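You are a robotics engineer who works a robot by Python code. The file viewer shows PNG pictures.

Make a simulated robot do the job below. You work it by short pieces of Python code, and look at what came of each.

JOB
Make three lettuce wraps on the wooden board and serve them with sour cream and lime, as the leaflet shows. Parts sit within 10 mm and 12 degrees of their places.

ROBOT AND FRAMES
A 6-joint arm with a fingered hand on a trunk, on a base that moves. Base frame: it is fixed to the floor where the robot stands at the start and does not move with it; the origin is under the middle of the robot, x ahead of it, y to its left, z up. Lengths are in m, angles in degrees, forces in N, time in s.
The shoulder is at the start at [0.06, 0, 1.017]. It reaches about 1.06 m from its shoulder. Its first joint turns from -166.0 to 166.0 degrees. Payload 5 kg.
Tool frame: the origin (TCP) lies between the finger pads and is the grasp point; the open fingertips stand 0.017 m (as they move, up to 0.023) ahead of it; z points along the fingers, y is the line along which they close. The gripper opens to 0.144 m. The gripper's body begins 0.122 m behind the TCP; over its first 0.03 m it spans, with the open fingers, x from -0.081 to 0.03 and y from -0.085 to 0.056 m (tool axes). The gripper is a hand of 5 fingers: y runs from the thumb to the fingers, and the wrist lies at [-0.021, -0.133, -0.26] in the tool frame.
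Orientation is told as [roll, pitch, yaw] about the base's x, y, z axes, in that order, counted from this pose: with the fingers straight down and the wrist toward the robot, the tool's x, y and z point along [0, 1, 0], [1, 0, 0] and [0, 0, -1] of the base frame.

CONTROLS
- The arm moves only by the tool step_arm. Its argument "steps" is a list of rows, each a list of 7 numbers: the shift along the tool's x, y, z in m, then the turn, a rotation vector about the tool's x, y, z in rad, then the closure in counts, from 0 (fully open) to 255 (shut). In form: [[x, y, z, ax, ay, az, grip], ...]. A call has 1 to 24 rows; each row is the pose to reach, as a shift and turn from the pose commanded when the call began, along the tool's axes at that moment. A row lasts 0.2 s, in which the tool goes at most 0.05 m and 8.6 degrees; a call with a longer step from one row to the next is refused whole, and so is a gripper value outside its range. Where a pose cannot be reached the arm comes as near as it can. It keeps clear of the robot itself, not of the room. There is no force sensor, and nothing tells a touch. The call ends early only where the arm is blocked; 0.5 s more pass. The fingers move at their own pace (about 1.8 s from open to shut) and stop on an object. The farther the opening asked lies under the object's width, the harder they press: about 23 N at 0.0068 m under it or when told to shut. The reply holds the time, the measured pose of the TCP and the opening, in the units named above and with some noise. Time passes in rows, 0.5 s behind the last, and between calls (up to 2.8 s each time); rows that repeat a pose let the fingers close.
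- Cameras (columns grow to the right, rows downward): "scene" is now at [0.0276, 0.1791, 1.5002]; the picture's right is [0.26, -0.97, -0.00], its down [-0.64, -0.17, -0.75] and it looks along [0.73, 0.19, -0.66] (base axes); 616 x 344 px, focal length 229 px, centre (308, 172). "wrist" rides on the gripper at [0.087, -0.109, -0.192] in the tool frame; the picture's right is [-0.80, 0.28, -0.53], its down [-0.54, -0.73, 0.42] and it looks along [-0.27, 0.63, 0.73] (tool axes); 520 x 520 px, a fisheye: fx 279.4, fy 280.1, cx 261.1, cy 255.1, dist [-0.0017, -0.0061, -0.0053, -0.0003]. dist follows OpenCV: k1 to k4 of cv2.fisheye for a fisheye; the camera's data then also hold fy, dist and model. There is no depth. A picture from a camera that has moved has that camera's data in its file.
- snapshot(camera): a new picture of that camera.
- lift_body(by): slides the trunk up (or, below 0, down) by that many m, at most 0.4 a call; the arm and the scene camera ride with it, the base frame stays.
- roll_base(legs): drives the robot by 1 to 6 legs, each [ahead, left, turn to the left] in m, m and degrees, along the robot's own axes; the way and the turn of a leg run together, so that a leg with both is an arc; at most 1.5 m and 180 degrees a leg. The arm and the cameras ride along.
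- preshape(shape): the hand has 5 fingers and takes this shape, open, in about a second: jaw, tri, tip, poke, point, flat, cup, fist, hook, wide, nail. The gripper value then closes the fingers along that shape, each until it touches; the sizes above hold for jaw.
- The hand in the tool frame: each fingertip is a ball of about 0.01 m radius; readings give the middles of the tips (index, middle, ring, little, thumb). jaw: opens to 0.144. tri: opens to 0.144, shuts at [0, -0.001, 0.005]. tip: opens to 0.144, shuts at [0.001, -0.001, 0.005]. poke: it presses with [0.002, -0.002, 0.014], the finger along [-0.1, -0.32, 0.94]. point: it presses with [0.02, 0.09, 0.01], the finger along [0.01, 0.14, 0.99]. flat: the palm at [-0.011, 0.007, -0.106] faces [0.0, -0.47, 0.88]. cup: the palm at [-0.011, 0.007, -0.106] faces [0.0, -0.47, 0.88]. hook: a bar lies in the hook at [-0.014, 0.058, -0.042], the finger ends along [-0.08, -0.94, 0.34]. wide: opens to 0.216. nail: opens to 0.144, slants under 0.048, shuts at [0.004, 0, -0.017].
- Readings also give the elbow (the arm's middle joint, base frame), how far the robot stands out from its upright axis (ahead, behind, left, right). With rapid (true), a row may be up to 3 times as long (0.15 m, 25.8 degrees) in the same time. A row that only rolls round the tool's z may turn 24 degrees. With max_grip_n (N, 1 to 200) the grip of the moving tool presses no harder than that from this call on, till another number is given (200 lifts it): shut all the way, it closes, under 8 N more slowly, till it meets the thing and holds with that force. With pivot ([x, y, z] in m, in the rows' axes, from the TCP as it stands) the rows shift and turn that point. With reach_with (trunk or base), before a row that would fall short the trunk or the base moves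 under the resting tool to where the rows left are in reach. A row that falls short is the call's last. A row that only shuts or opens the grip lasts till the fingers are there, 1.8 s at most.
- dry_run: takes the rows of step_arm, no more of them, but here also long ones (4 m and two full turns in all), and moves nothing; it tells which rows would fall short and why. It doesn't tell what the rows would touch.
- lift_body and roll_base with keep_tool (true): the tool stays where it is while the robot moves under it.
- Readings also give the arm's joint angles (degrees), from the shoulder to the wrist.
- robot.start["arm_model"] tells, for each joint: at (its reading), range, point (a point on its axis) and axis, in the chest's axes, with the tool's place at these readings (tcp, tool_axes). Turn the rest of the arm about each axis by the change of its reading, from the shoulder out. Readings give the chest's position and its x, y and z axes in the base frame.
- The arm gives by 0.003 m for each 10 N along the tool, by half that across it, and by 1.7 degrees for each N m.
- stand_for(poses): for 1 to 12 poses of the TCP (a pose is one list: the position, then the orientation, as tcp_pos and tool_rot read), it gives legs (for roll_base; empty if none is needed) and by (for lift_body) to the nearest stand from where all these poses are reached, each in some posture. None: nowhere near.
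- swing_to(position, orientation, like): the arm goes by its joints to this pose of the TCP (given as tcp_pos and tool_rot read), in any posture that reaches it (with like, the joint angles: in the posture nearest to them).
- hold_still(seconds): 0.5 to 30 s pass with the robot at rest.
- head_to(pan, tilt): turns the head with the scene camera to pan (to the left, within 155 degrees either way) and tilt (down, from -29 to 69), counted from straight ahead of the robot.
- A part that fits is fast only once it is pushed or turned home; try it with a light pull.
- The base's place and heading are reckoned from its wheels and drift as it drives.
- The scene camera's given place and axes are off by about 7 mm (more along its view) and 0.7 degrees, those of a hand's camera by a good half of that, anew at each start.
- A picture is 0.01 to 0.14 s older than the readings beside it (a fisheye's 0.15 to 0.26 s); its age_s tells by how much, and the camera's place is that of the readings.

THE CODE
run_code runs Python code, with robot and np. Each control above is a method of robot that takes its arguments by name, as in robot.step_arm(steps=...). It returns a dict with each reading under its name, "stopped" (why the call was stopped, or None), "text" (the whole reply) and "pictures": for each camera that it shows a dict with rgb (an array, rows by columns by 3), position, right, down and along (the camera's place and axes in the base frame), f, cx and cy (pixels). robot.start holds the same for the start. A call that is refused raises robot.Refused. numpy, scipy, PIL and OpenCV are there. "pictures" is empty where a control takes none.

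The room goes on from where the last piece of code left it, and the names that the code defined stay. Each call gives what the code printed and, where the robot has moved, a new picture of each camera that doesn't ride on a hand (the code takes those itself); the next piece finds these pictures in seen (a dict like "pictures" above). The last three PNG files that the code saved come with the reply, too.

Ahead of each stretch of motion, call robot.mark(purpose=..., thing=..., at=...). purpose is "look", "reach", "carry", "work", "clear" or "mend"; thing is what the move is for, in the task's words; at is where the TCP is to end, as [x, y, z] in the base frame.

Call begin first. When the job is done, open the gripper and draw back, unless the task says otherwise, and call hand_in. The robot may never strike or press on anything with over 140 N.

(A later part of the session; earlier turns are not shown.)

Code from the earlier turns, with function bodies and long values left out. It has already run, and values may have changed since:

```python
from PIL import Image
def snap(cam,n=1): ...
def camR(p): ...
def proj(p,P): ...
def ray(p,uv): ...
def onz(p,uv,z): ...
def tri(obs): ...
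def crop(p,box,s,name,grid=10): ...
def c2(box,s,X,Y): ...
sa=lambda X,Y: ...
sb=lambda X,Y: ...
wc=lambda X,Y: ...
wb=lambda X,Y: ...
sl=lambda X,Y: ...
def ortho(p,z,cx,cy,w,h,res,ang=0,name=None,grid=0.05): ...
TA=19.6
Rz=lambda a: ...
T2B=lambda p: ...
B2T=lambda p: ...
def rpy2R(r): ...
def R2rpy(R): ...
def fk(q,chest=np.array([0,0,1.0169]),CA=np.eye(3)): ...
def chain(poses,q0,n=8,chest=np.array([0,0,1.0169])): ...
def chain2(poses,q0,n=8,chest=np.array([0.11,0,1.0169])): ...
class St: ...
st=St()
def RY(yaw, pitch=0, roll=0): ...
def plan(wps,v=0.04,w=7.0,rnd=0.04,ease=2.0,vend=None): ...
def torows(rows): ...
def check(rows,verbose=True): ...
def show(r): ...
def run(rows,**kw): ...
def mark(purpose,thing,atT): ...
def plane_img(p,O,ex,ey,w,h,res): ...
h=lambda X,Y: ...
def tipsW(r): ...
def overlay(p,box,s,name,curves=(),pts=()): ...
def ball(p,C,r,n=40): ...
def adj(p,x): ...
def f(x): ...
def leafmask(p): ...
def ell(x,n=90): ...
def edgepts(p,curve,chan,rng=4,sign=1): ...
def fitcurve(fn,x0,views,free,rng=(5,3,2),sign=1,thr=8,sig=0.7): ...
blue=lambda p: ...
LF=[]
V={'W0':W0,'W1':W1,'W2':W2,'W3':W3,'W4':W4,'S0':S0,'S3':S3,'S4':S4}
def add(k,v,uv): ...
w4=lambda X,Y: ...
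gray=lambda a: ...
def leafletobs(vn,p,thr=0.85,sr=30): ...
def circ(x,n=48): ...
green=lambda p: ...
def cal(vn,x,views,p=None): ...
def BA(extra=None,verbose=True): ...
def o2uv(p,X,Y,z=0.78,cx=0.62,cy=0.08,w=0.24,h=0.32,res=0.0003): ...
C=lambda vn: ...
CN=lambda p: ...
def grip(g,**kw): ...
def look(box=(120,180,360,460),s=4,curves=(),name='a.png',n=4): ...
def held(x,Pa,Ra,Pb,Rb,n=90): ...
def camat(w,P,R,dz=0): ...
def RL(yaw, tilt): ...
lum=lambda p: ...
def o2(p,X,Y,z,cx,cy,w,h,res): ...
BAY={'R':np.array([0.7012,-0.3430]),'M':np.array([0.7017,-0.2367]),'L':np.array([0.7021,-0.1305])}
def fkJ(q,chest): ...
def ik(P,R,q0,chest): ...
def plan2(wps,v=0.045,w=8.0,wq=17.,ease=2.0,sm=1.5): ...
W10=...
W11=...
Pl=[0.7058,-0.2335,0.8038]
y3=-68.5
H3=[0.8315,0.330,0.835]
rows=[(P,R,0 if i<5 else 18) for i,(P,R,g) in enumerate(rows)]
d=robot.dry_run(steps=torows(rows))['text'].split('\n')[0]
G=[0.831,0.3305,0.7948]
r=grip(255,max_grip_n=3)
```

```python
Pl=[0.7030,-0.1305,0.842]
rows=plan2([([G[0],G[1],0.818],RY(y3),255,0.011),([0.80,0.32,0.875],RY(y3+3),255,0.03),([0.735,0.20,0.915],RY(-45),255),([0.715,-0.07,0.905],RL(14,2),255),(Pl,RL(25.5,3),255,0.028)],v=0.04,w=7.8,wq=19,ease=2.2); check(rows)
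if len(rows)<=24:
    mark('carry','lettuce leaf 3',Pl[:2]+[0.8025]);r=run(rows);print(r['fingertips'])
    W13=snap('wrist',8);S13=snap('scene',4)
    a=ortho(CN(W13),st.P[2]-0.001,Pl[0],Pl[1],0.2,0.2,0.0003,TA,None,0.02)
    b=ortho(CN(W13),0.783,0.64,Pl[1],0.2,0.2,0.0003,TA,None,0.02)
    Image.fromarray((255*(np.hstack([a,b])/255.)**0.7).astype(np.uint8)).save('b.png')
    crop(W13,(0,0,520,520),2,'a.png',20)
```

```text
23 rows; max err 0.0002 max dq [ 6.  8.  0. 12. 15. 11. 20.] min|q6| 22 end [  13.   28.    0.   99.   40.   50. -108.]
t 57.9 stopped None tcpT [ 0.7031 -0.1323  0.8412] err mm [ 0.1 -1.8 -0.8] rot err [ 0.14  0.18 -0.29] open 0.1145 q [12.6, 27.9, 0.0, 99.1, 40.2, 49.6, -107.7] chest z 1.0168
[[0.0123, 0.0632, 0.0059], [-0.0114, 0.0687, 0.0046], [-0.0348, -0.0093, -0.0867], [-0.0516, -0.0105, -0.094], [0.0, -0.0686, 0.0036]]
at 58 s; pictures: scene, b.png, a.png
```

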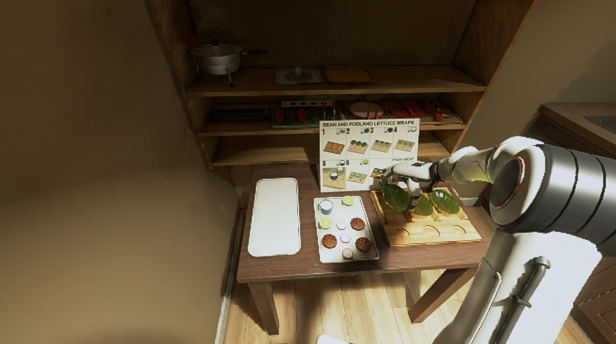

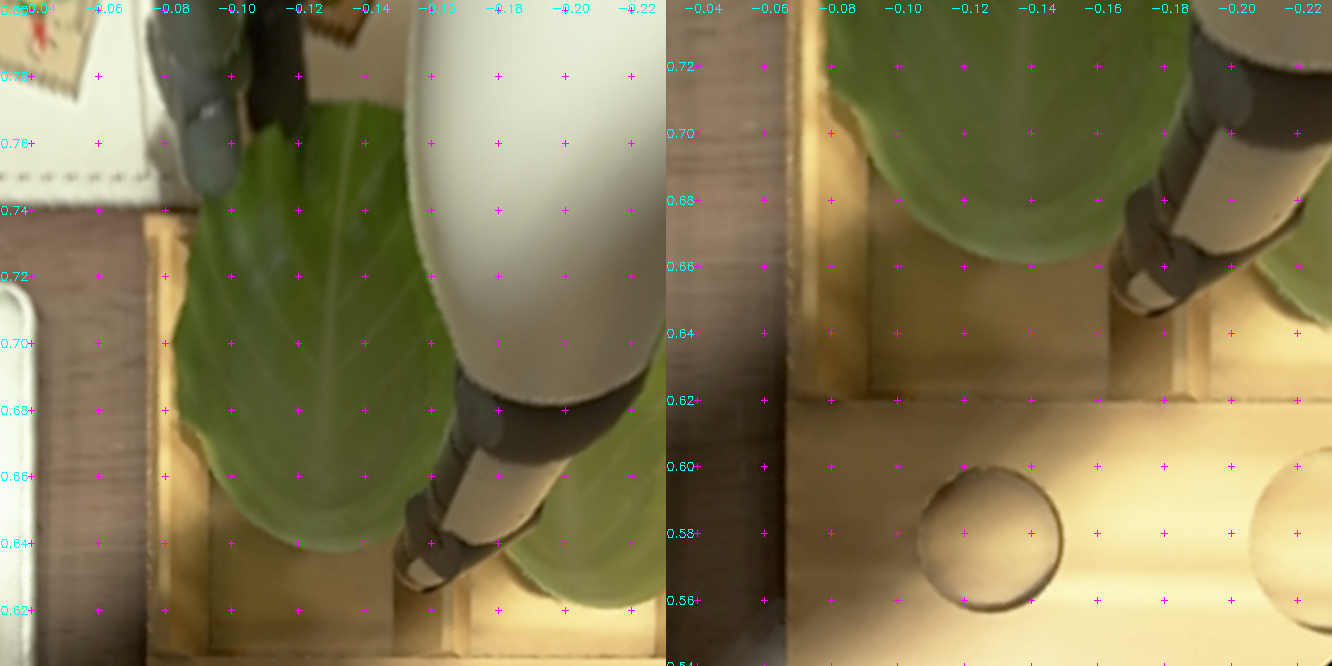

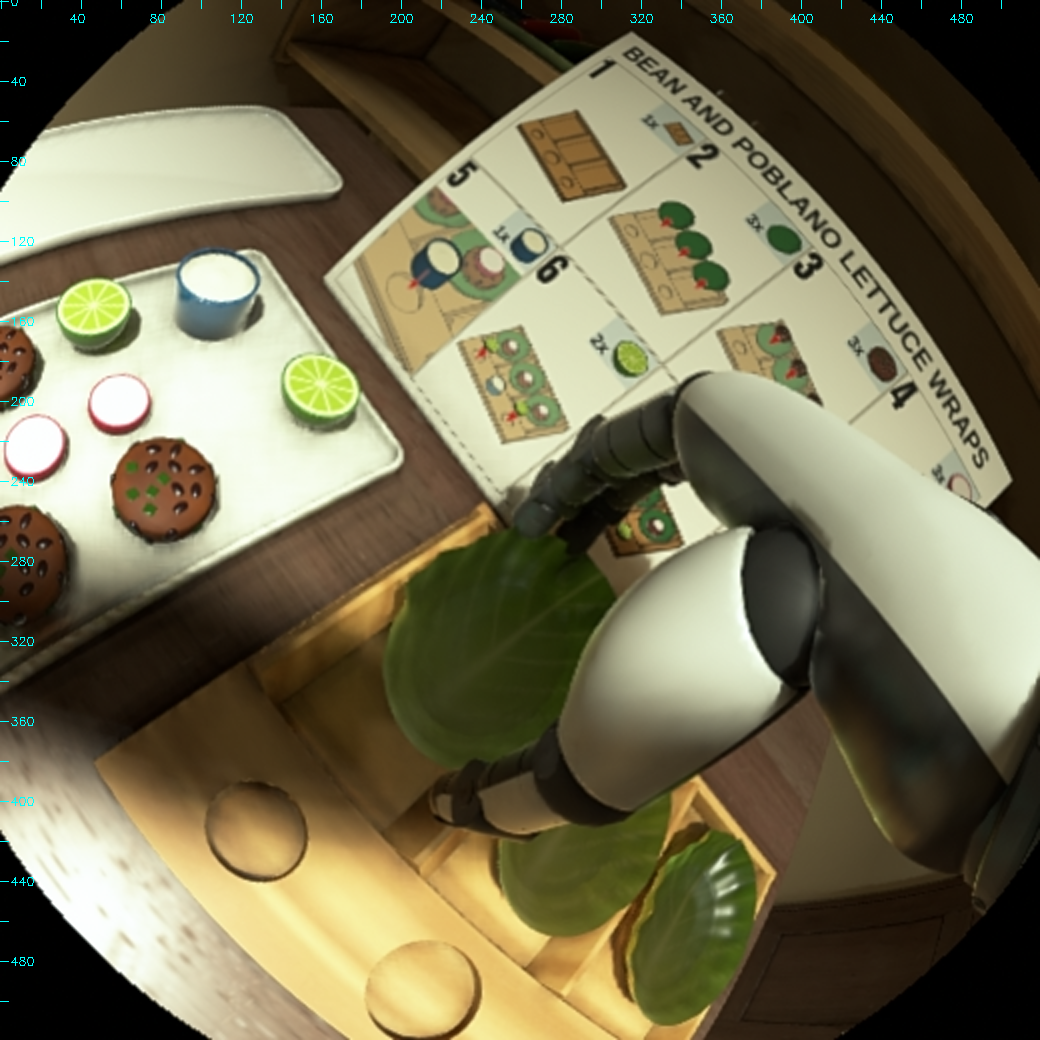

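```python
Pl=[0.7008,-0.1275,0.8030]
mark('carry','lettuce leaf 3',Pl)
r=run(plan([([Pl[0],Pl[1],0.816],RL(27.5,3),255,0.015),(Pl,RL(27.5,3),255,0.008)],ease=1.5)); print(r['fingertips'])
mark('clear','lettuce leaf 3',Pl)
r=grip(18)
Wb=look(name='b.png',curves=[ell([*BAY['L'],0.798,0.066,0.049,0])])
crop(Wb,(0,0,520,520),2,'a.png',20)
```

```text
t 59.4 stopped None tcpT [ 0.7021 -0.1284  0.8031] err mm [ 1.3 -0.9  0.1] rot err [ 0.09 -0.18  0.1 ] open 0.1126 q [12.6, 31.8, 0.0, 99.6, 44.6, 48.4, -114.8] chest z 1.0168
[[0.0117, 0.0616, 0.0056], [-0.0114, 0.0687, 0.0046], [-0.0348, -0.0093, -0.0867], [-0.0516, -0.0105, -0.094], [0.0, -0.0686, 0.0036]]
t 60.8 stopped None tcpT [ 0.702  -0.1283  0.803 ] err mm [ 1.2 -0.8 -0. ] rot err [ 0.09 -0.18  0.1 ] open 0.1349 q [12.6, 31.7, 0.0, 99.6, 44.7, 48.3, -114.8] chest z 1.0168
tips [0.0117, 0.0772, 0.0059] [-0.0107, 0.0774, 0.0052] [0.0001, -0.078, 0.0036]
at 61 s; pictures: scene, b.png, a.png
```

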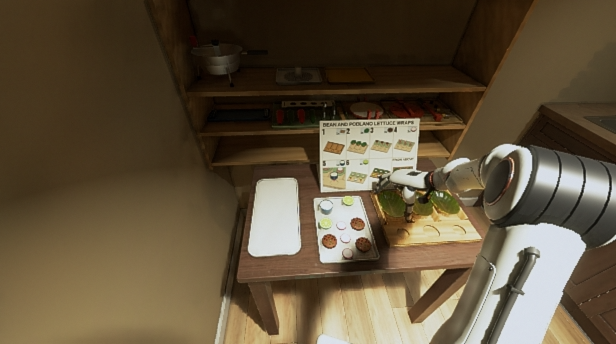

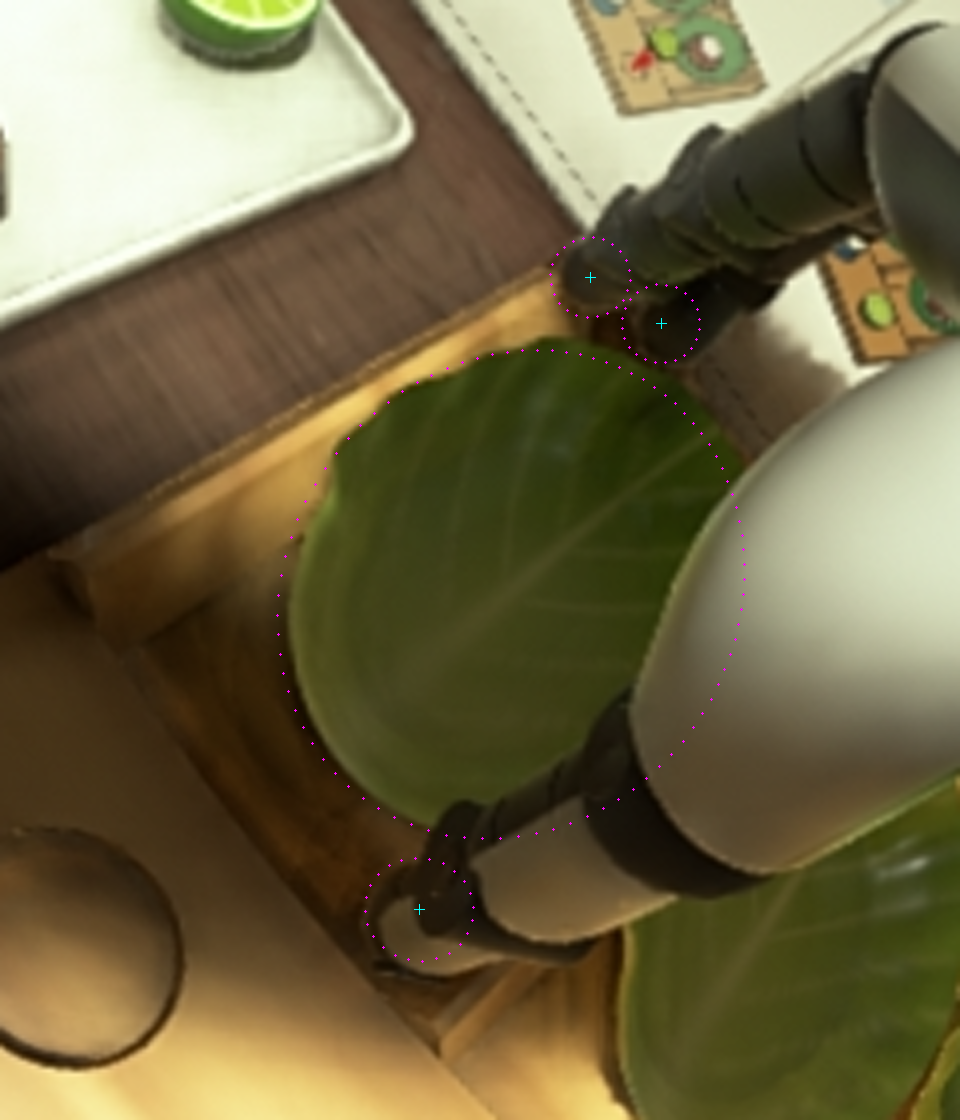

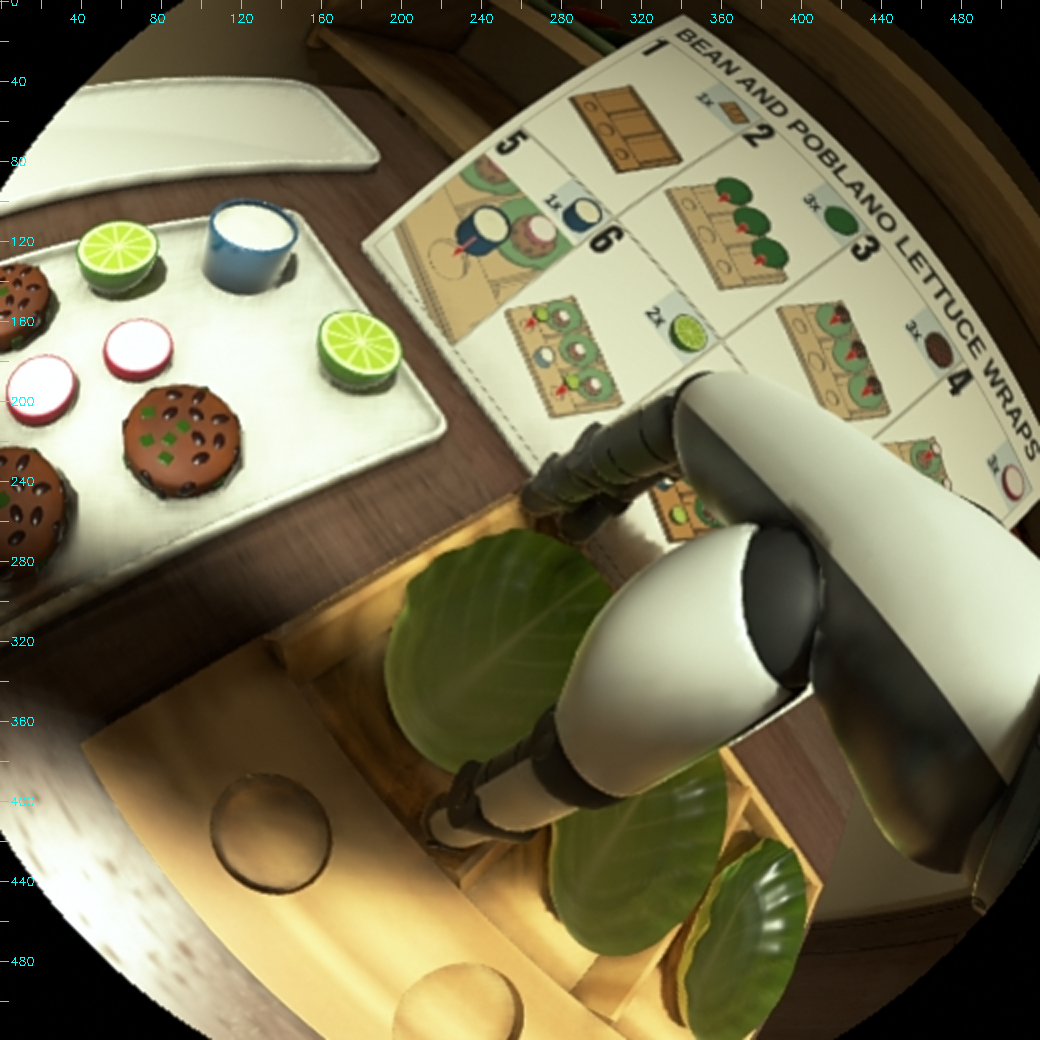

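```python
W14=snap('wrist',10)
for vn,w in (('W13',W13),('W14',W14),('W11',W11),('W10',W10)):
    V[vn]=w;print(vn,leafletobs(vn,CN(w)),end='; ')
def circobs(k,vn,x0,chan=None,sign=0,rng=(4,2.5,1.5)):
    p=CN(V[vn]) if vn not in st.views else C(vn)
    x,m,n=fitcurve(circ,x0,[(p,(chan or lum)(p))],[0,1,3],rng=rng,sign=sign,thr=2);add(k,vn,proj(p,T2B(x[:3])));return x.round(4),round(m,2)
for vn in ('W13','W14','W11','W1'): print(vn,circobs('hL',vn,[.5786,-.130,.783,.0215],sign=1)) if vn!='W11' else print(vn,circobs('hC',vn,[.5786,-.236,.783,.028],sign=1))
for k,d in {'lime':{'W13':h(321,385),'W14':h(360,343)},'lime1':{'W13':h(94,305),'W14':h(118,247)},'cup':{'W13':h(218,276),'W14':h(252,225)},'bFL':{'W13':h(95,765),'W14':h(80,745)},'lBL':{'W13':h(323,278),'W14':h(361,245),'W10':h(521,402)},'lTL':{'W13':h(632,31),'W14':h(683,14)}}.items():
    for vn,uv in d.items(): add(k,vn,uv)
s=BA()
for k in ['bFL','bFR','bBL','hL','hC','hR','tabFR','lime','lime1','cup','rad1','rad2','gA1','gC1']:print(k,st.X[k].round(4))
ims=[ortho(C(v),0.78,0.625,0.08,0.22,0.30,0.00042,TA,None,0.02) for v in ('W2','W3','W13','W14','W8','W4')]
Image.fromarray(np.vstack([np.hstack(ims[:3]),np.hstack(ims[3:])])).save('a.png')
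crop(W14,(0,90,230,300),6,'b.png',10)
```

```text
W13 10; W14 12; W11 13; W10 9; W13 (array([ 0.578 , -0.1276,  0.783 ,  0.0221]), np.float64(0.11))
W14 (array([ 0.5782, -0.1307,  0.783 ,  0.0222]), np.float64(0.11))
W11 (array([ 0.5775, -0.2364,  0.783 ,  0.0285]), np.float64(0.1))
W1 (array([ 0.5786, -0.1301,  0.783 ,  0.0223]), np.float64(0.2))
rms 0.5 mount shift tool mm [ 0.7  3.4 -0.6] +- [0.7 0.8 3.6] rot [0.18 0.22 0.12] odo [ 0.0001 -0.0004 -0.0007]
bFL [ 0.5376 -0.0703  0.7822]
bFR [ 0.535  -0.4038  0.7843]
bBL [ 0.7848 -0.0701  0.7903]
hL [ 0.5784 -0.1308  0.7822]
hC [ 0.578  -0.2367  0.7823]
hR [ 0.5772 -0.3428  0.7834]
tabFR [ 0.461  -0.4469  0.7672]
lime [0.7388 0.037  0.7919]
lime1 [0.636  0.1432 0.7922]
cup [0.7135 0.1309 0.8017]
rad1 [0.5198 0.0842 0.7784]
rad2 [0.5777 0.0799 0.7781]
gA1 [0.5576 0.1527 0.7871]
gC1 [0.5346 0.0373 0.7894]
at 61 s; pictures: a.png, b.png
```

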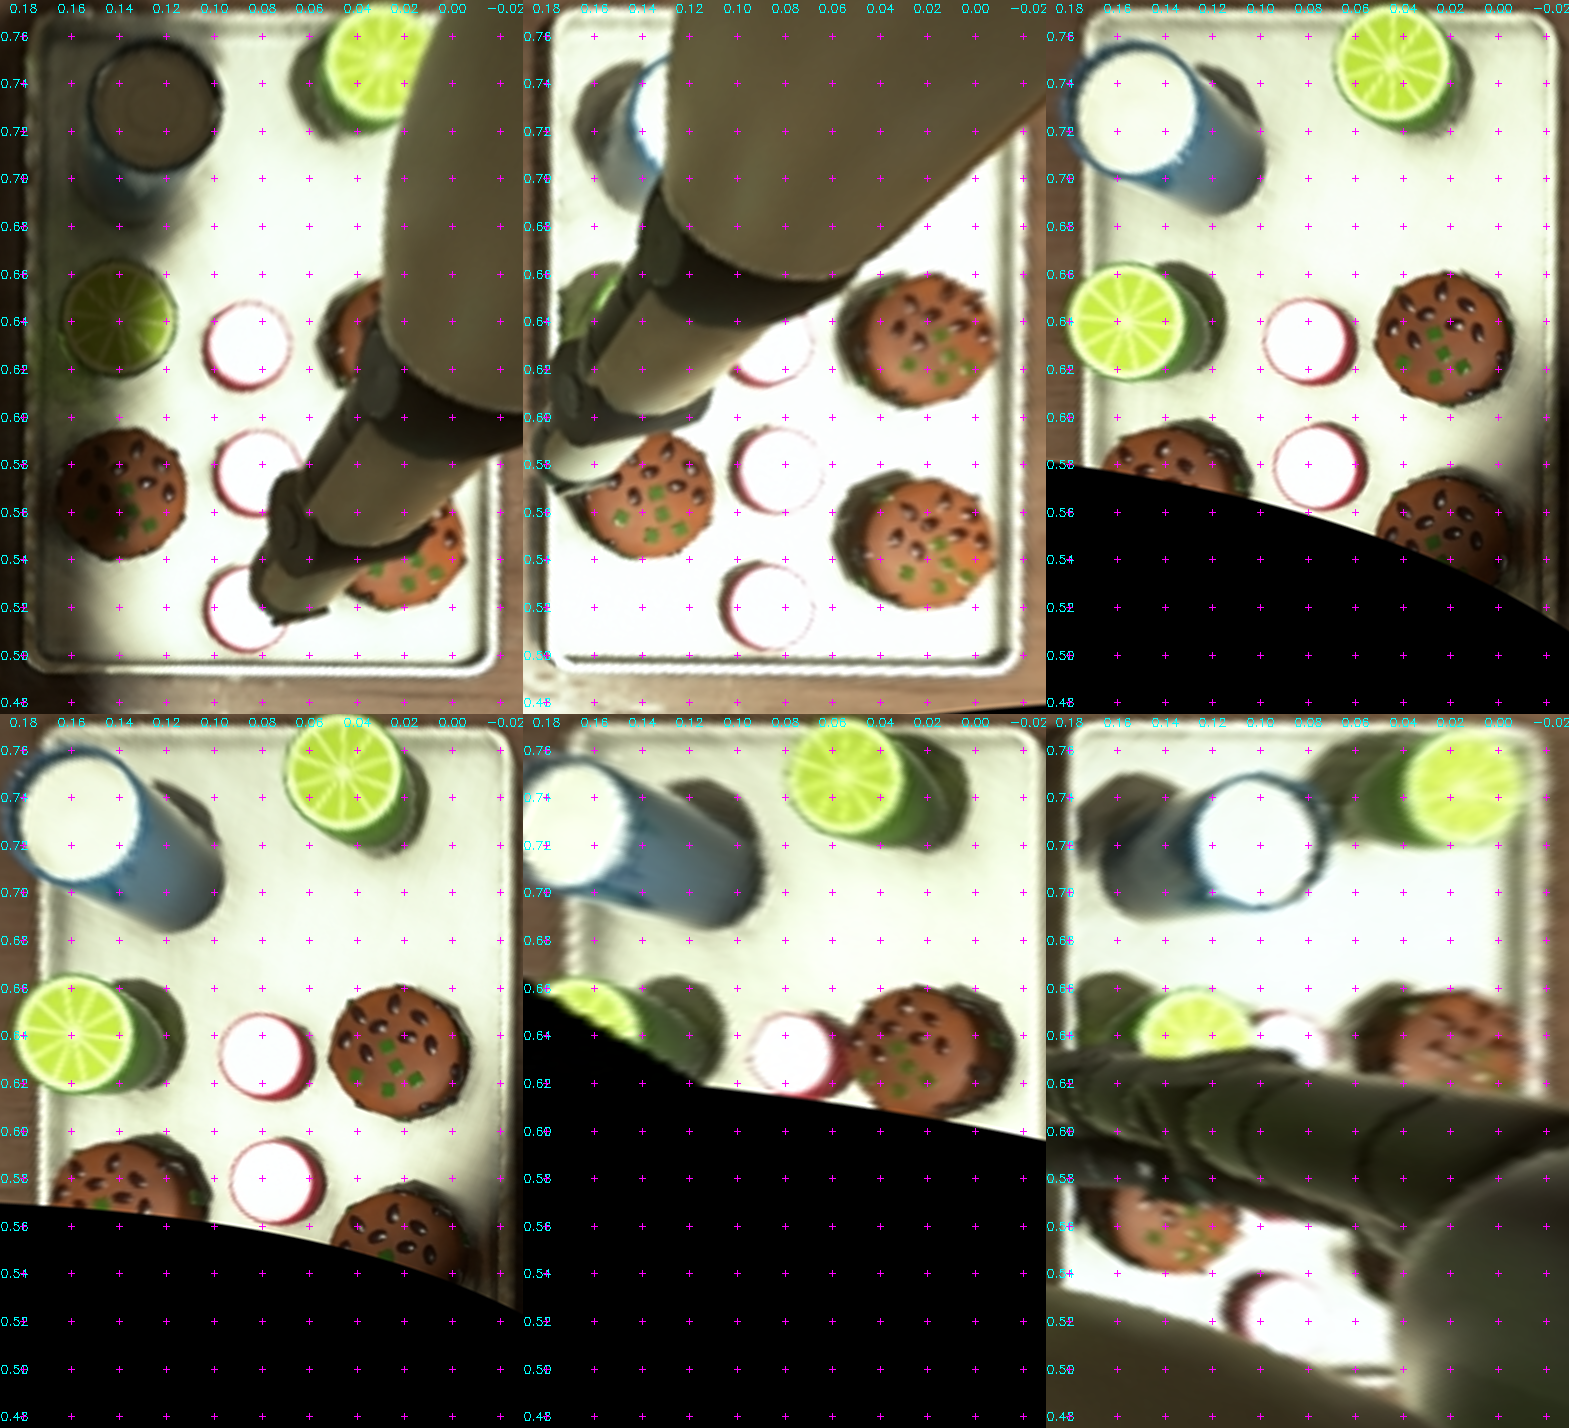

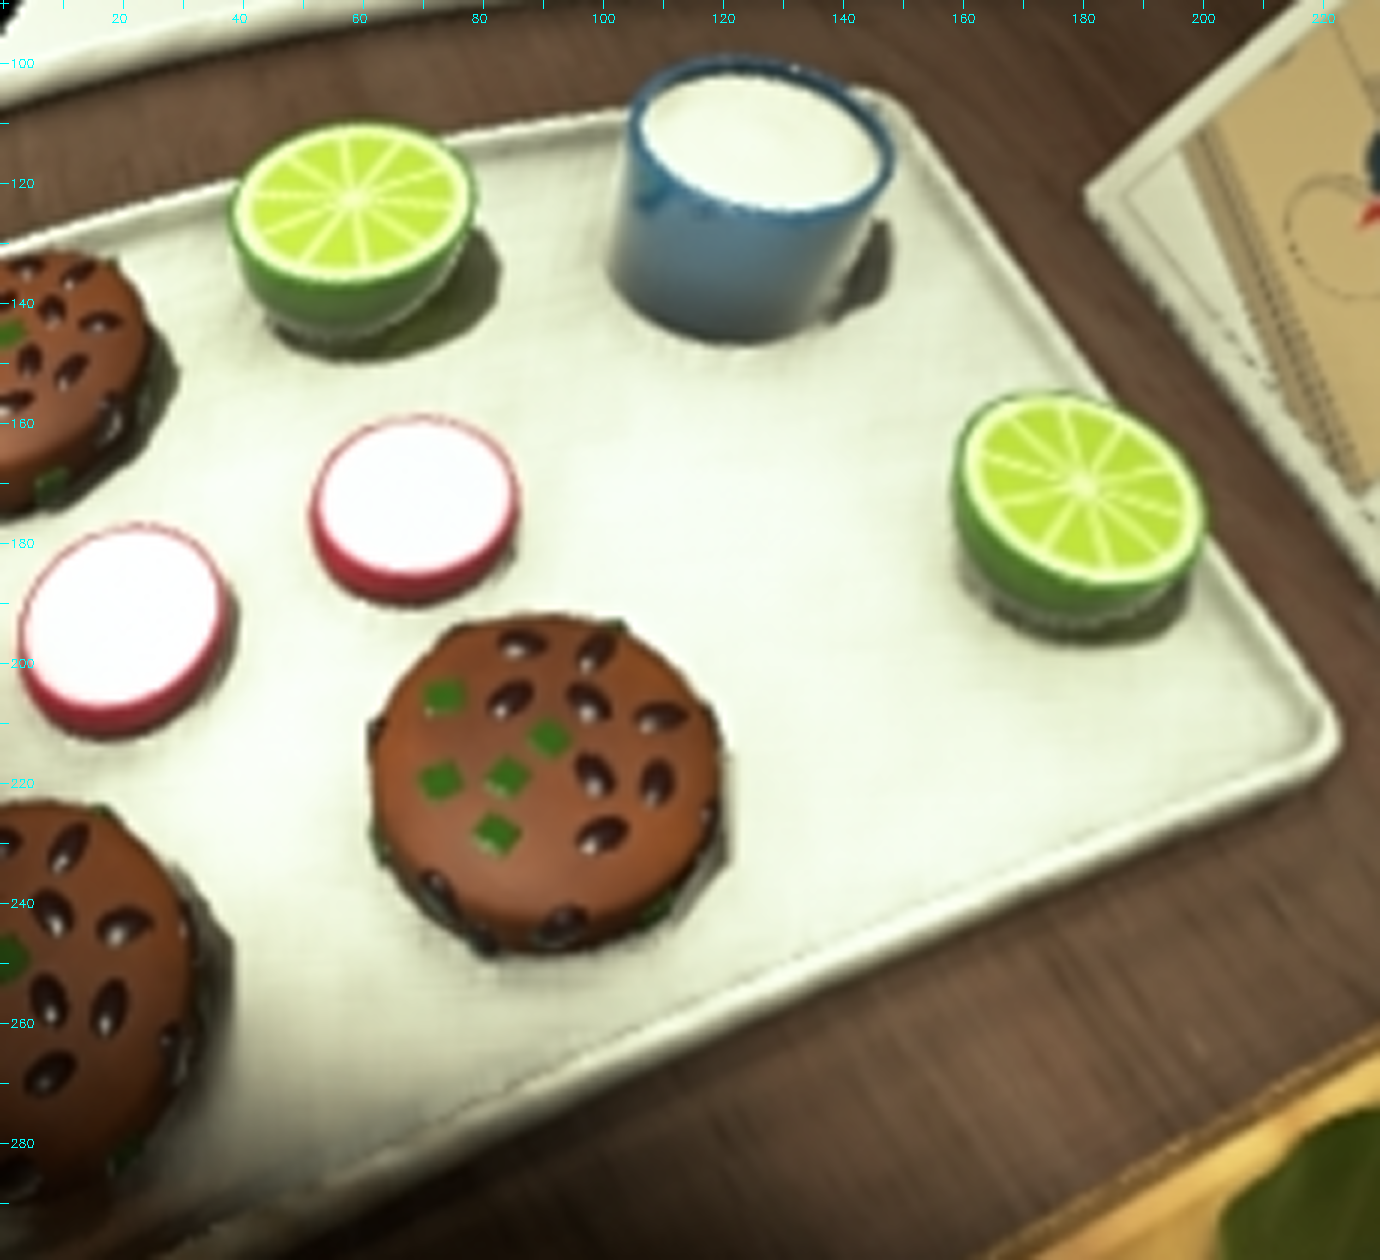

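```python
np.set_printoptions(suppress=True,linewidth=160)
CV={v:C(v) for v in V}
def fc(x0,vs,chan,sign,free=[0,1,2,3],thr=6,rng=(4,2.5,1.5)):
    x,m,n=fitcurve(circ,x0,[(CV[v],chan(CV[v])) for v in vs],free,rng=rng,sign=sign,thr=thr,sig=0.4);return x.round(4),round(m,2),n
print('rad3',fc([0.631,0.084,0.776,0.017],['W2','W13','W14','W8'],green,-1))
print('rad2',fc([0.578,0.080,0.776,0.017],['W3','W13','W14'],green,-1))
print('rad1',fc([0.520,0.084,0.776,0.017],['W2','W3','W4'],green,-1))
red=lambda p:p['rgb'][...,0].astype(float)
print('lime2',fc([0.739,0.037,0.792,0.022],['W1','W13','W14','W4','W8'],red,-1))
print('lime1',fc([0.636,0.143,0.792,0.022],['W13','W14','W2'],red,-1,thr=3))
print('cream',fc([0.7135,0.131,0.801,0.022],['W13','W14','W4','W8'],red,-1))
print('patB',fc([0.632,0.022,0.782,0.026],['W1','W13','W14','W3'],blue,1))
print('patA',fc([0.567,0.138,0.782,0.026],['W2','W3','S0'],blue,1))
print('patC',fc([0.547,0.022,0.782,0.026],['W2','W3','S0','S3'],blue,1,thr=10))
w14=lambda X,Y:c2((0,90),6,X,Y)
def o3(v,X,Y,col,row): return o2uv(CV[v],X-523*col,Y-714*row,0.78,0.625,0.08,0.22,0.30,0.00042)
for nm,a,b in [('g1',w14(444,695),o3('W3',908,364,1,0)),('g2',w14(549,738),o3('W3',939,335,1,0)),('g3',w14(440,779),o3('W3',941,378,1,0))]:
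    X,e=tri([(CV['W14'],a),(CV['W3'],b)]);print(nm,B2T(X).round(4),e)
def cyl(x,y,r,z0,z1,r0=None): return [circ([x,y,z0,r0 or r],40),circ([x,y,z1,r],40)]
cur=cyl(0.631,0.083,0.018,0.769,0.776)+cyl(0.578,0.0785,0.018,0.769,0.776)+cyl(0.632,0.023,0.026,0.769,0.785)+cyl(0.7135,0.131,0.026,0.769,0.803,0.024)+cyl(0.636,0.143,0.024,0.769,0.792,0.012)+cyl(0.739,0.037,0.024,0.769,0.792,0.012)
overlay(CV['W14'],(0,90,230,300),6,'b.png',cur)
overlay(CV['W8'],(0,40,130,160),10,'a.png',cur)
```

```text
rad3 (array([0.6332, 0.084 , 0.7755, 0.0166]), np.float64(0.11), 192)
rad2 (array([0.5788, 0.0791, 0.7762, 0.0167]), np.float64(0.12), 140)
rad1 (array([0.5197, 0.0837, 0.7762, 0.0168]), np.float64(0.18), 117)
lime2 (array([0.7392, 0.0367, 0.7925, 0.0225]), np.float64(0.19), 239)
lime1 (array([0.6357, 0.143 , 0.7926, 0.0225]), np.float64(0.21), 143)
cream (array([0.7142, 0.1308, 0.8006, 0.0232]), np.float64(0.29), 192)
patB (array([0.6329, 0.022 , 0.7794, 0.0292]), np.float64(0.5), 187)
patA (array([0.5671, 0.1392, 0.7813, 0.0277]), np.float64(0.29), 131)
patC (array([0.546 , 0.024 , 0.7815, 0.0281]), np.float64(0.3), 163)
g1 [0.6204 0.0353 0.788 ] [array([-0.3,  0.2]), array([ 0.1, -0.2])]
g2 [0.6323 0.0225 0.7879] [array([-0.3,  0.2]), array([ 0.1, -0.2])]
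g3 [0.6146 0.0221 0.7883] [array([-0.3,  0.2]), array([ 0.1, -0.2])]
at 61 s; pictures: b.png, a.png
```

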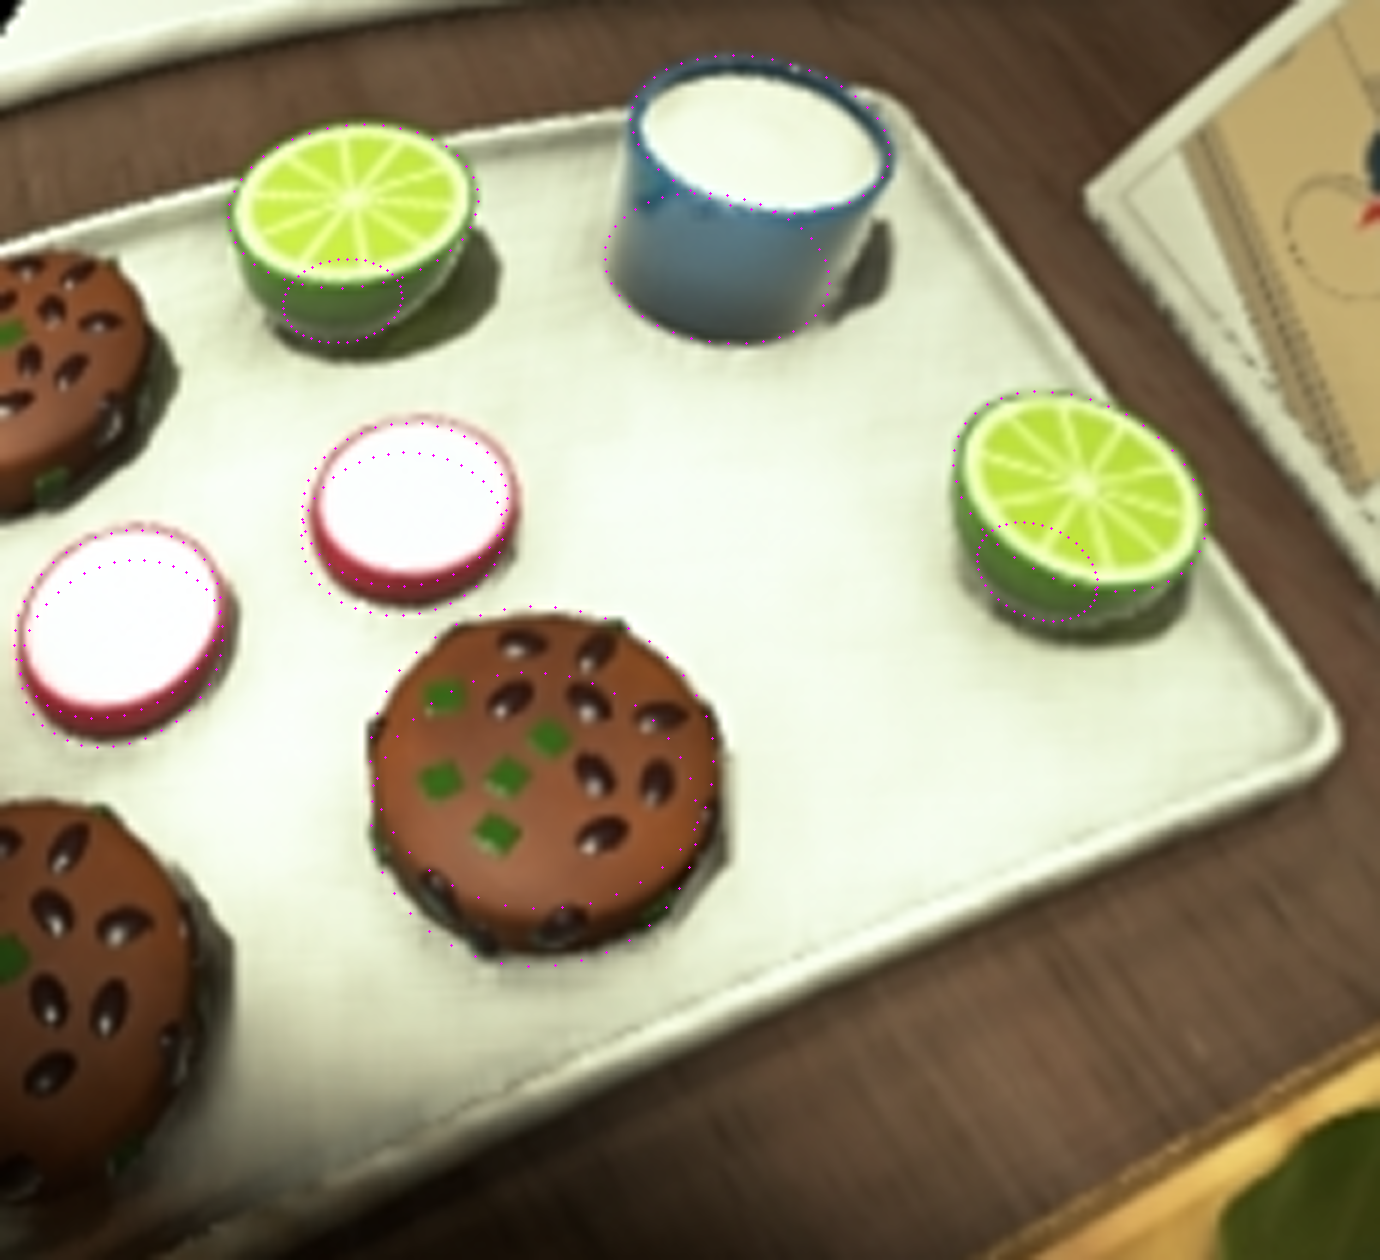

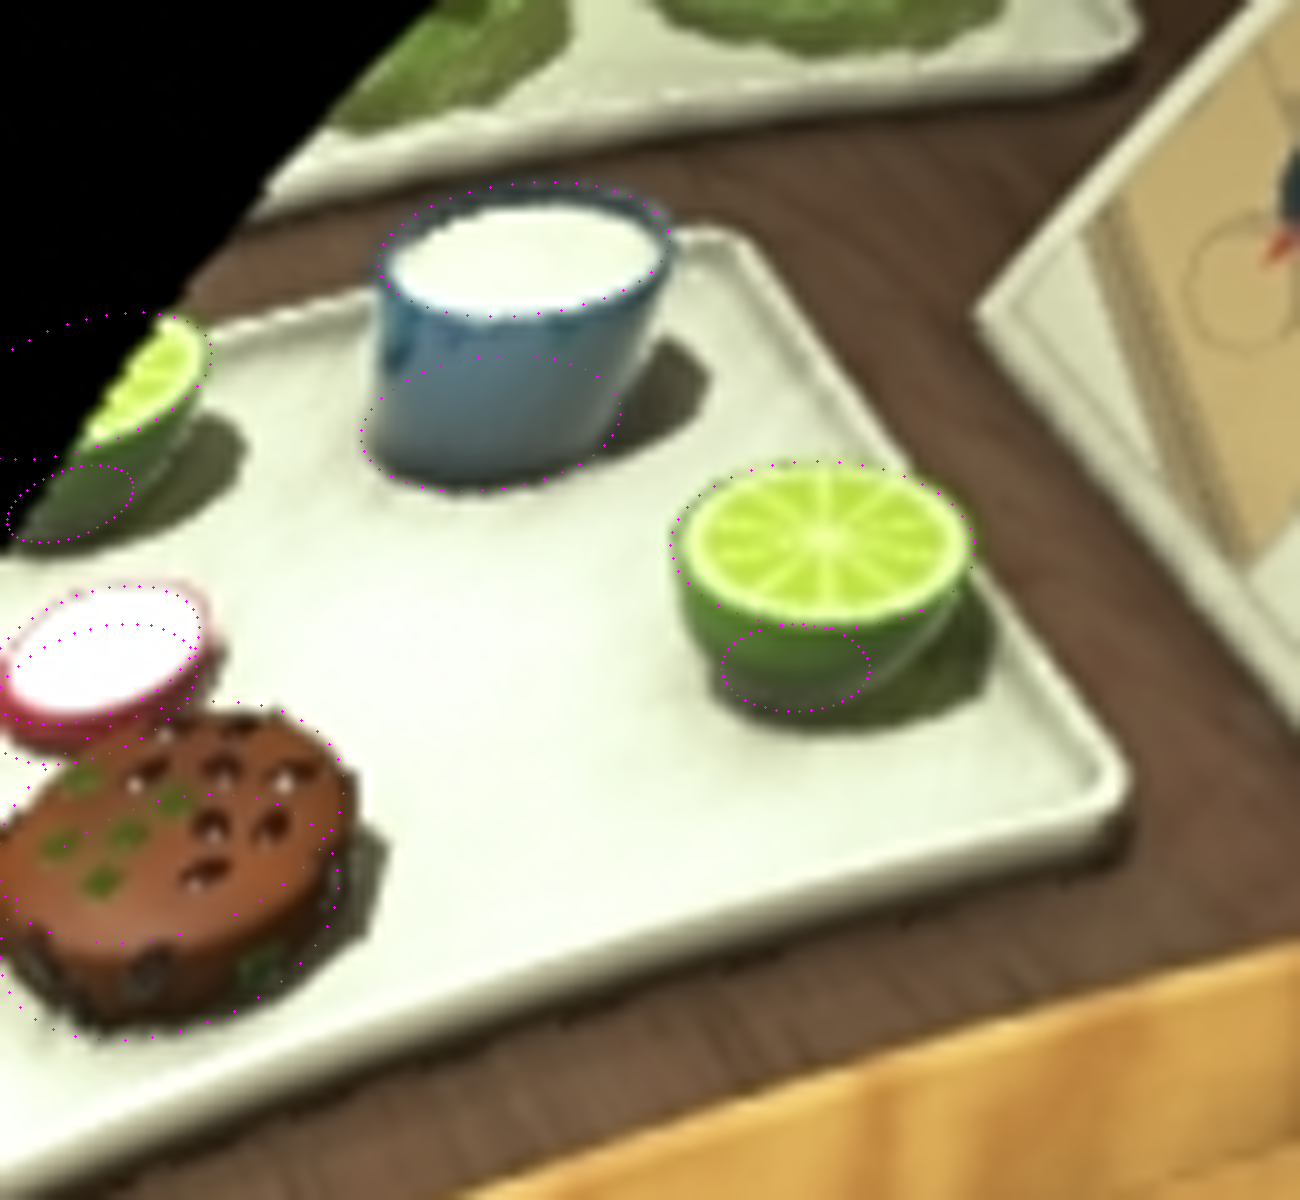

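```python
PAT={'B':[0.6325,0.023],'C':[0.546,0.024],'A':[0.567,0.139]}
HB=[*PAT['B'],0.835]
def setg(rows,g0,k,g1): return [(P,R,g0 if i<k else g1) for i,(P,R,g) in enumerate(rows)]
rows=plan2([([Pl[0],Pl[1],0.842],RL(27.5,3),0,0.02),([0.66,-0.03,0.86],RY(20),0,0.03),(HB,RY(15),0,0.025)],ease=2)
rows=setg(rows,18,3,146);check(rows)
mark('reach','bean patty 1',HB);r=run(rows)
print(r['fingertips'])
r=robot.lift_body(by=-0.14,keep_tool=True);st.last=r;show(r);print(r['text'])
W15=snap('wrist',8);S15=snap('scene',6)
crop(W15,(0,0,520,520),2,'a.png',20)
```

```text
11 rows; max err 0.0002 max dq [3. 4. 0. 4. 4. 4. 5.] min|q6| 25 end [ -4.   9.   0. 126.  52.  25. -88.]
t 63.7 stopped None tcpT [0.6319 0.0223 0.8337] err mm [-0.6 -0.7 -1.3] rot err [-0.22  0.05 -0.3 ] open 0.0622 q [-3.9, 9.3, 0.0, 126.1, 51.6, 24.3, -87.4] chest z 1.0168
[[0.012, 0.0406, 0.005], [-0.0126, 0.0403, 0.0047], [-0.035, -0.01, -0.0782], [-0.0508, -0.0121, -0.089], [0.0013, -0.0411, 0.0035]]
t 66.4 stopped None tcpT [0.6326 0.0225 0.8349] err mm [ 0.1 -0.5 -0.1] rot err [-0.32  0.02 -0.2 ] open 0.0622 q [-3.9, -2.6, 0.0, 117.4, 19.9, 42.0, -61.9] chest z 0.8774
time_s: 66.4
tcp_pos: [0.5884, 0.2334, 0.8349]
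tool_rot: [-0.3, 0.1, 34.4]
opening: 0.0622
shape: tri
fingertips: [[0.012, 0.0406, 0.005], [-0.0126, 0.0409, 0.0049], [-0.035, -0.01, -0.0782], [-0.0508, -0.0121, -0.089], [0.0013, -0.0411, 0.0035]]
joint angles: [-3.9, -2.6, 0.0, 117.4, 19.9, 42.0, -61.9]
elbow: [0.1016, 0.1165, 1.2334]
trunk travel left (down, up): [-0.286, 0.304]
robot x, y, heading: [0.0192, 0.1126, 0.0]
stands out: [0.659, 0.319, 0.319, 0.319]
chest position: [0.0192, 0.1143, 0.8774]
chest axes: [[1.0, -0.001, -0.0007], [0.001, 1.0, -0.0006], [0.0007, 0.0006, 1.0]]
head pan, tilt: [15.0, 41.3]
at 66 s; pictures: scene, a.png
```

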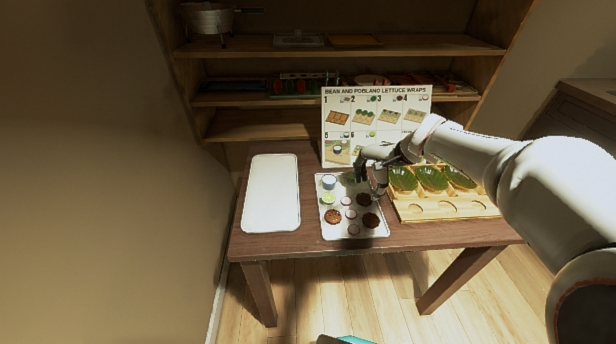

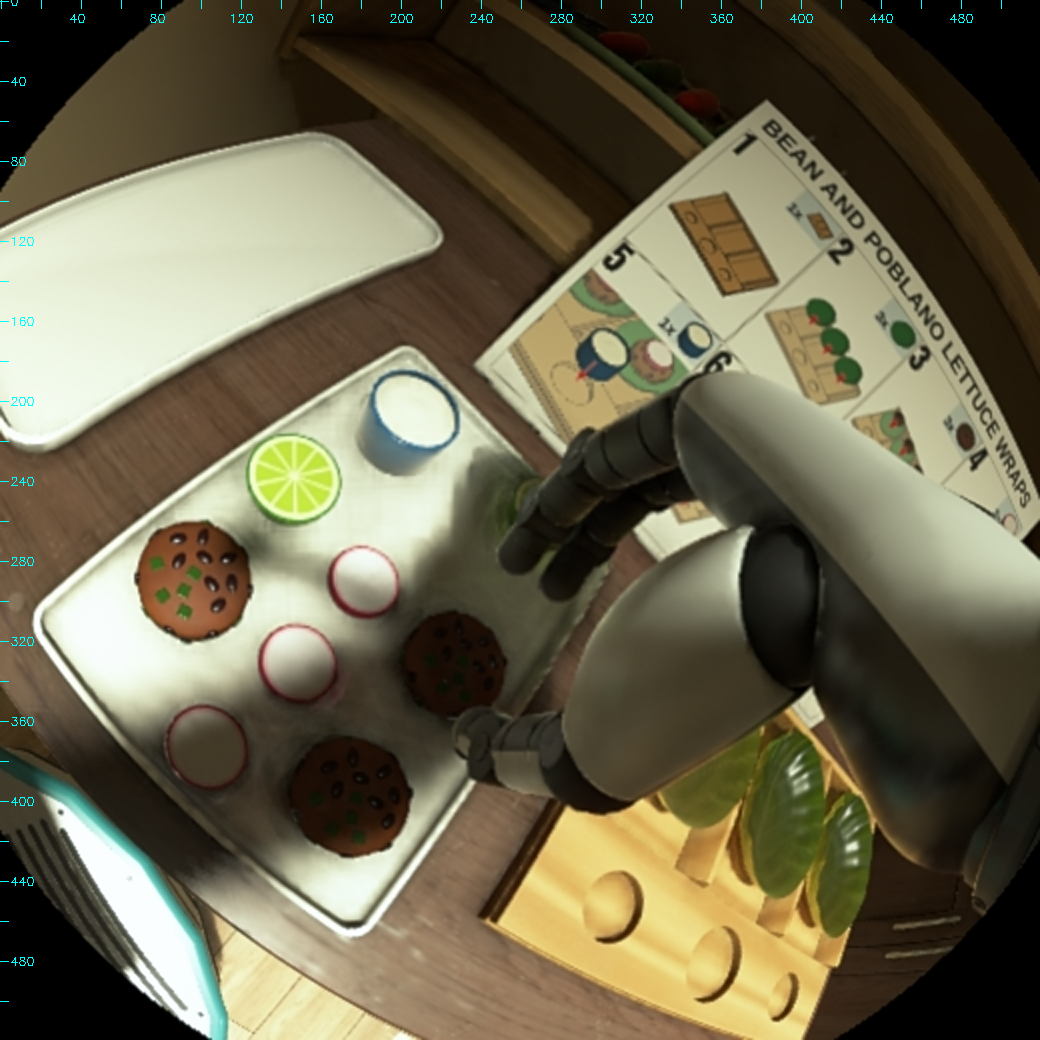

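```python
p=CN(W15);CV['W15']=p
for nm,x0,ch,sg in [('rad1',[0.5197,0.0837,0.776,0.0168],green,-1),('rad2',[0.5788,0.0791,0.776,0.0168],green,-1),('rad3',[0.6332,0.084,0.776,0.0168],green,-1),('lime1',[0.6357,0.143,0.7925,0.0225],red,-1),('patA',[*PAT['A'],0.781,0.0275],blue,1),('patB',[*PAT['B'],0.781,0.0275],blue,1),('patC',[*PAT['C'],0.781,0.0275],blue,1),('hL',[.5784,-.1308,.7825,.022],lum,0)]:
    print(nm,fc(x0,['W15'],ch,sg,[0,1,3],thr=3,rng=(3,2,1.5)))
tp=tipsW(r)[[0,1,4]];st.gamma=0.6
sp=CN(S15);overlay(sp,(335,130,425,230),10,'a.png',[ball(sp,c,.01,24) for c in tp],tp)
overlay(p,(200,200,340,420),5,'b.png',[ball(p,c,.01,24) for c in tp],tp);st.gamma=1
```

```text
rad1 (array([0.5209, 0.0821, 0.776 , 0.0167]), np.float64(0.09), 48)
rad2 (array([0.579 , 0.078 , 0.776 , 0.0168]), np.float64(0.1), 48)
rad3 (array([0.6335, 0.0825, 0.776 , 0.0167]), np.float64(0.11), 48)
lime1 (array([0.6362, 0.142 , 0.7925, 0.0225]), np.float64(0.1), 48)
patA (array([0.5686, 0.1372, 0.781 , 0.0277]), np.float64(0.41), 48)
patB (array([0.6319, 0.0218, 0.781 , 0.0288]), np.float64(0.58), 47)
patC (array([0.5476, 0.0222, 0.781 , 0.0276]), np.float64(0.31), 48)
hL (array([ 0.5789, -0.1335,  0.7825,  0.0221]), np.float64(0.1), 48)
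at 66 s; pictures: a.png, b.png
```

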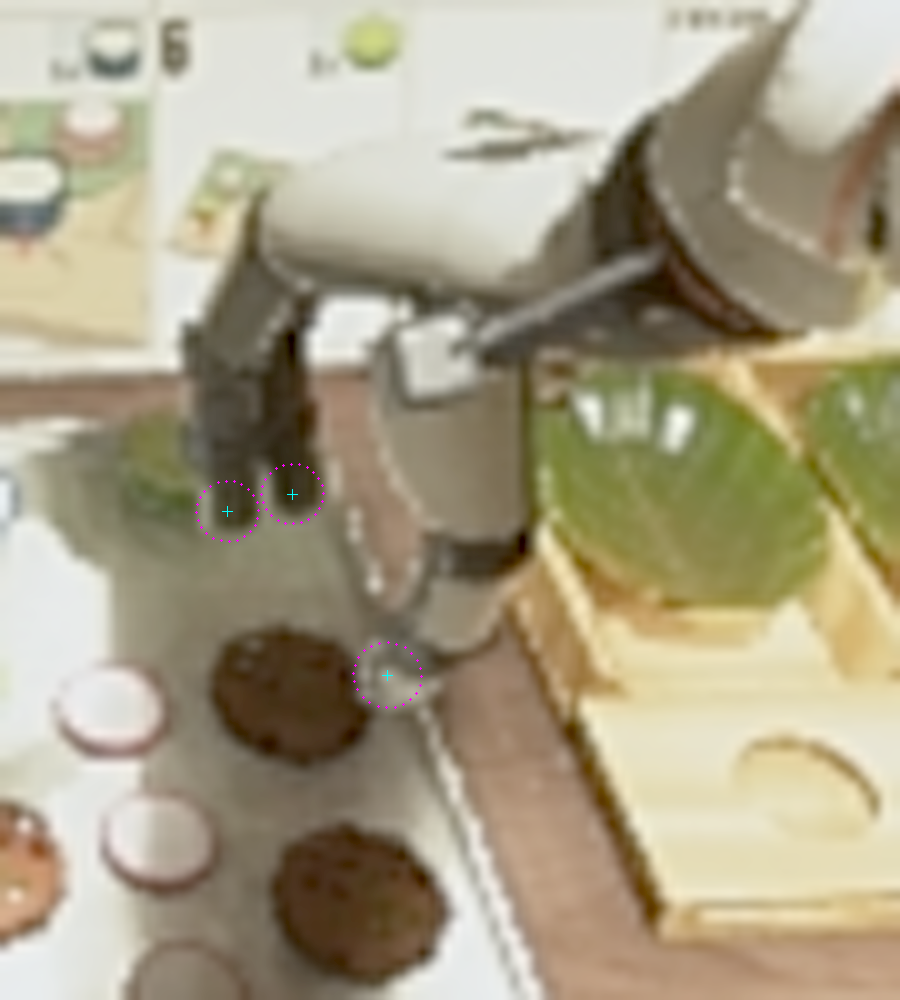

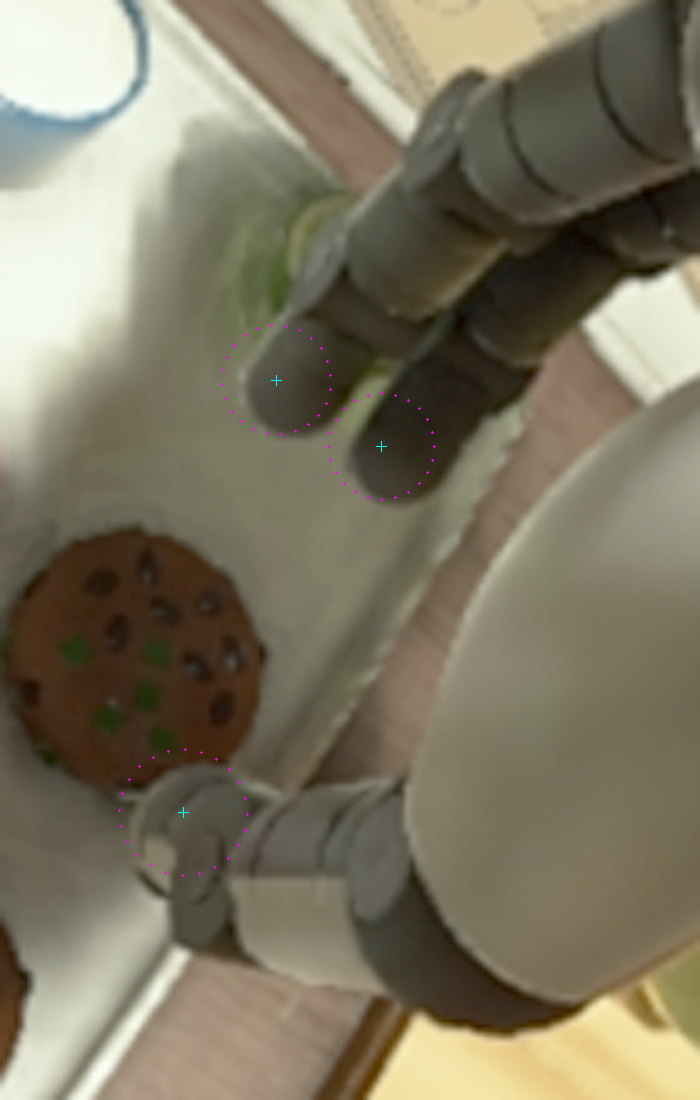

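```python
G=[0.6325,0.0228,0.786];yB=4
mark('reach','bean patty 1',G)
rows=plan([([G[0],G[1],0.808],RY(yB),146,0.018),(G,RY(yB),146,0.011)],ease=1.5);check(rows)
r=run(rows)
pc=lambda xy,z0:cyl(xy[0],xy[1],0.0265,z0+0.002,z0+0.015)
Wa=look((170,220,340,430),5,pc(PAT['B'],0.770))
r=grip(255,max_grip_n=4)
Wb=look((170,220,340,430),5,pc(PAT['B'],0.770),'b.png')
```

```text
6 rows; max err 0.0001 max dq [1. 1. 0. 2. 2. 5. 9.] min|q6| 28 end [ -7.  -1.   0. 124.  18.  28. -44.]
t 68.0 stopped None tcpT [0.6328 0.0225 0.7854] err mm [ 0.3 -0.3 -0.6] rot err [-0.2  -0.01  0.  ] open 0.0622 q [-6.9, -1.3, 0.0, 123.7, 18.1, 27.7, -43.9] chest z 0.8774
t 69.3 stopped None tcpT [0.633  0.0225 0.7856] err mm [ 0.5 -0.3 -0.4] rot err [-0.2  -0.01  0.  ] open 0.0484 q [-6.9, -1.3, 0.0, 123.7, 18.1, 27.6, -43.9] chest z 0.8774
tips [0.0125, 0.0347, 0.0057] [-0.0123, 0.0334, 0.0048] [0.0002, -0.0354, 0.0033]
at 69 s; pictures: scene, a.png, b.png
```

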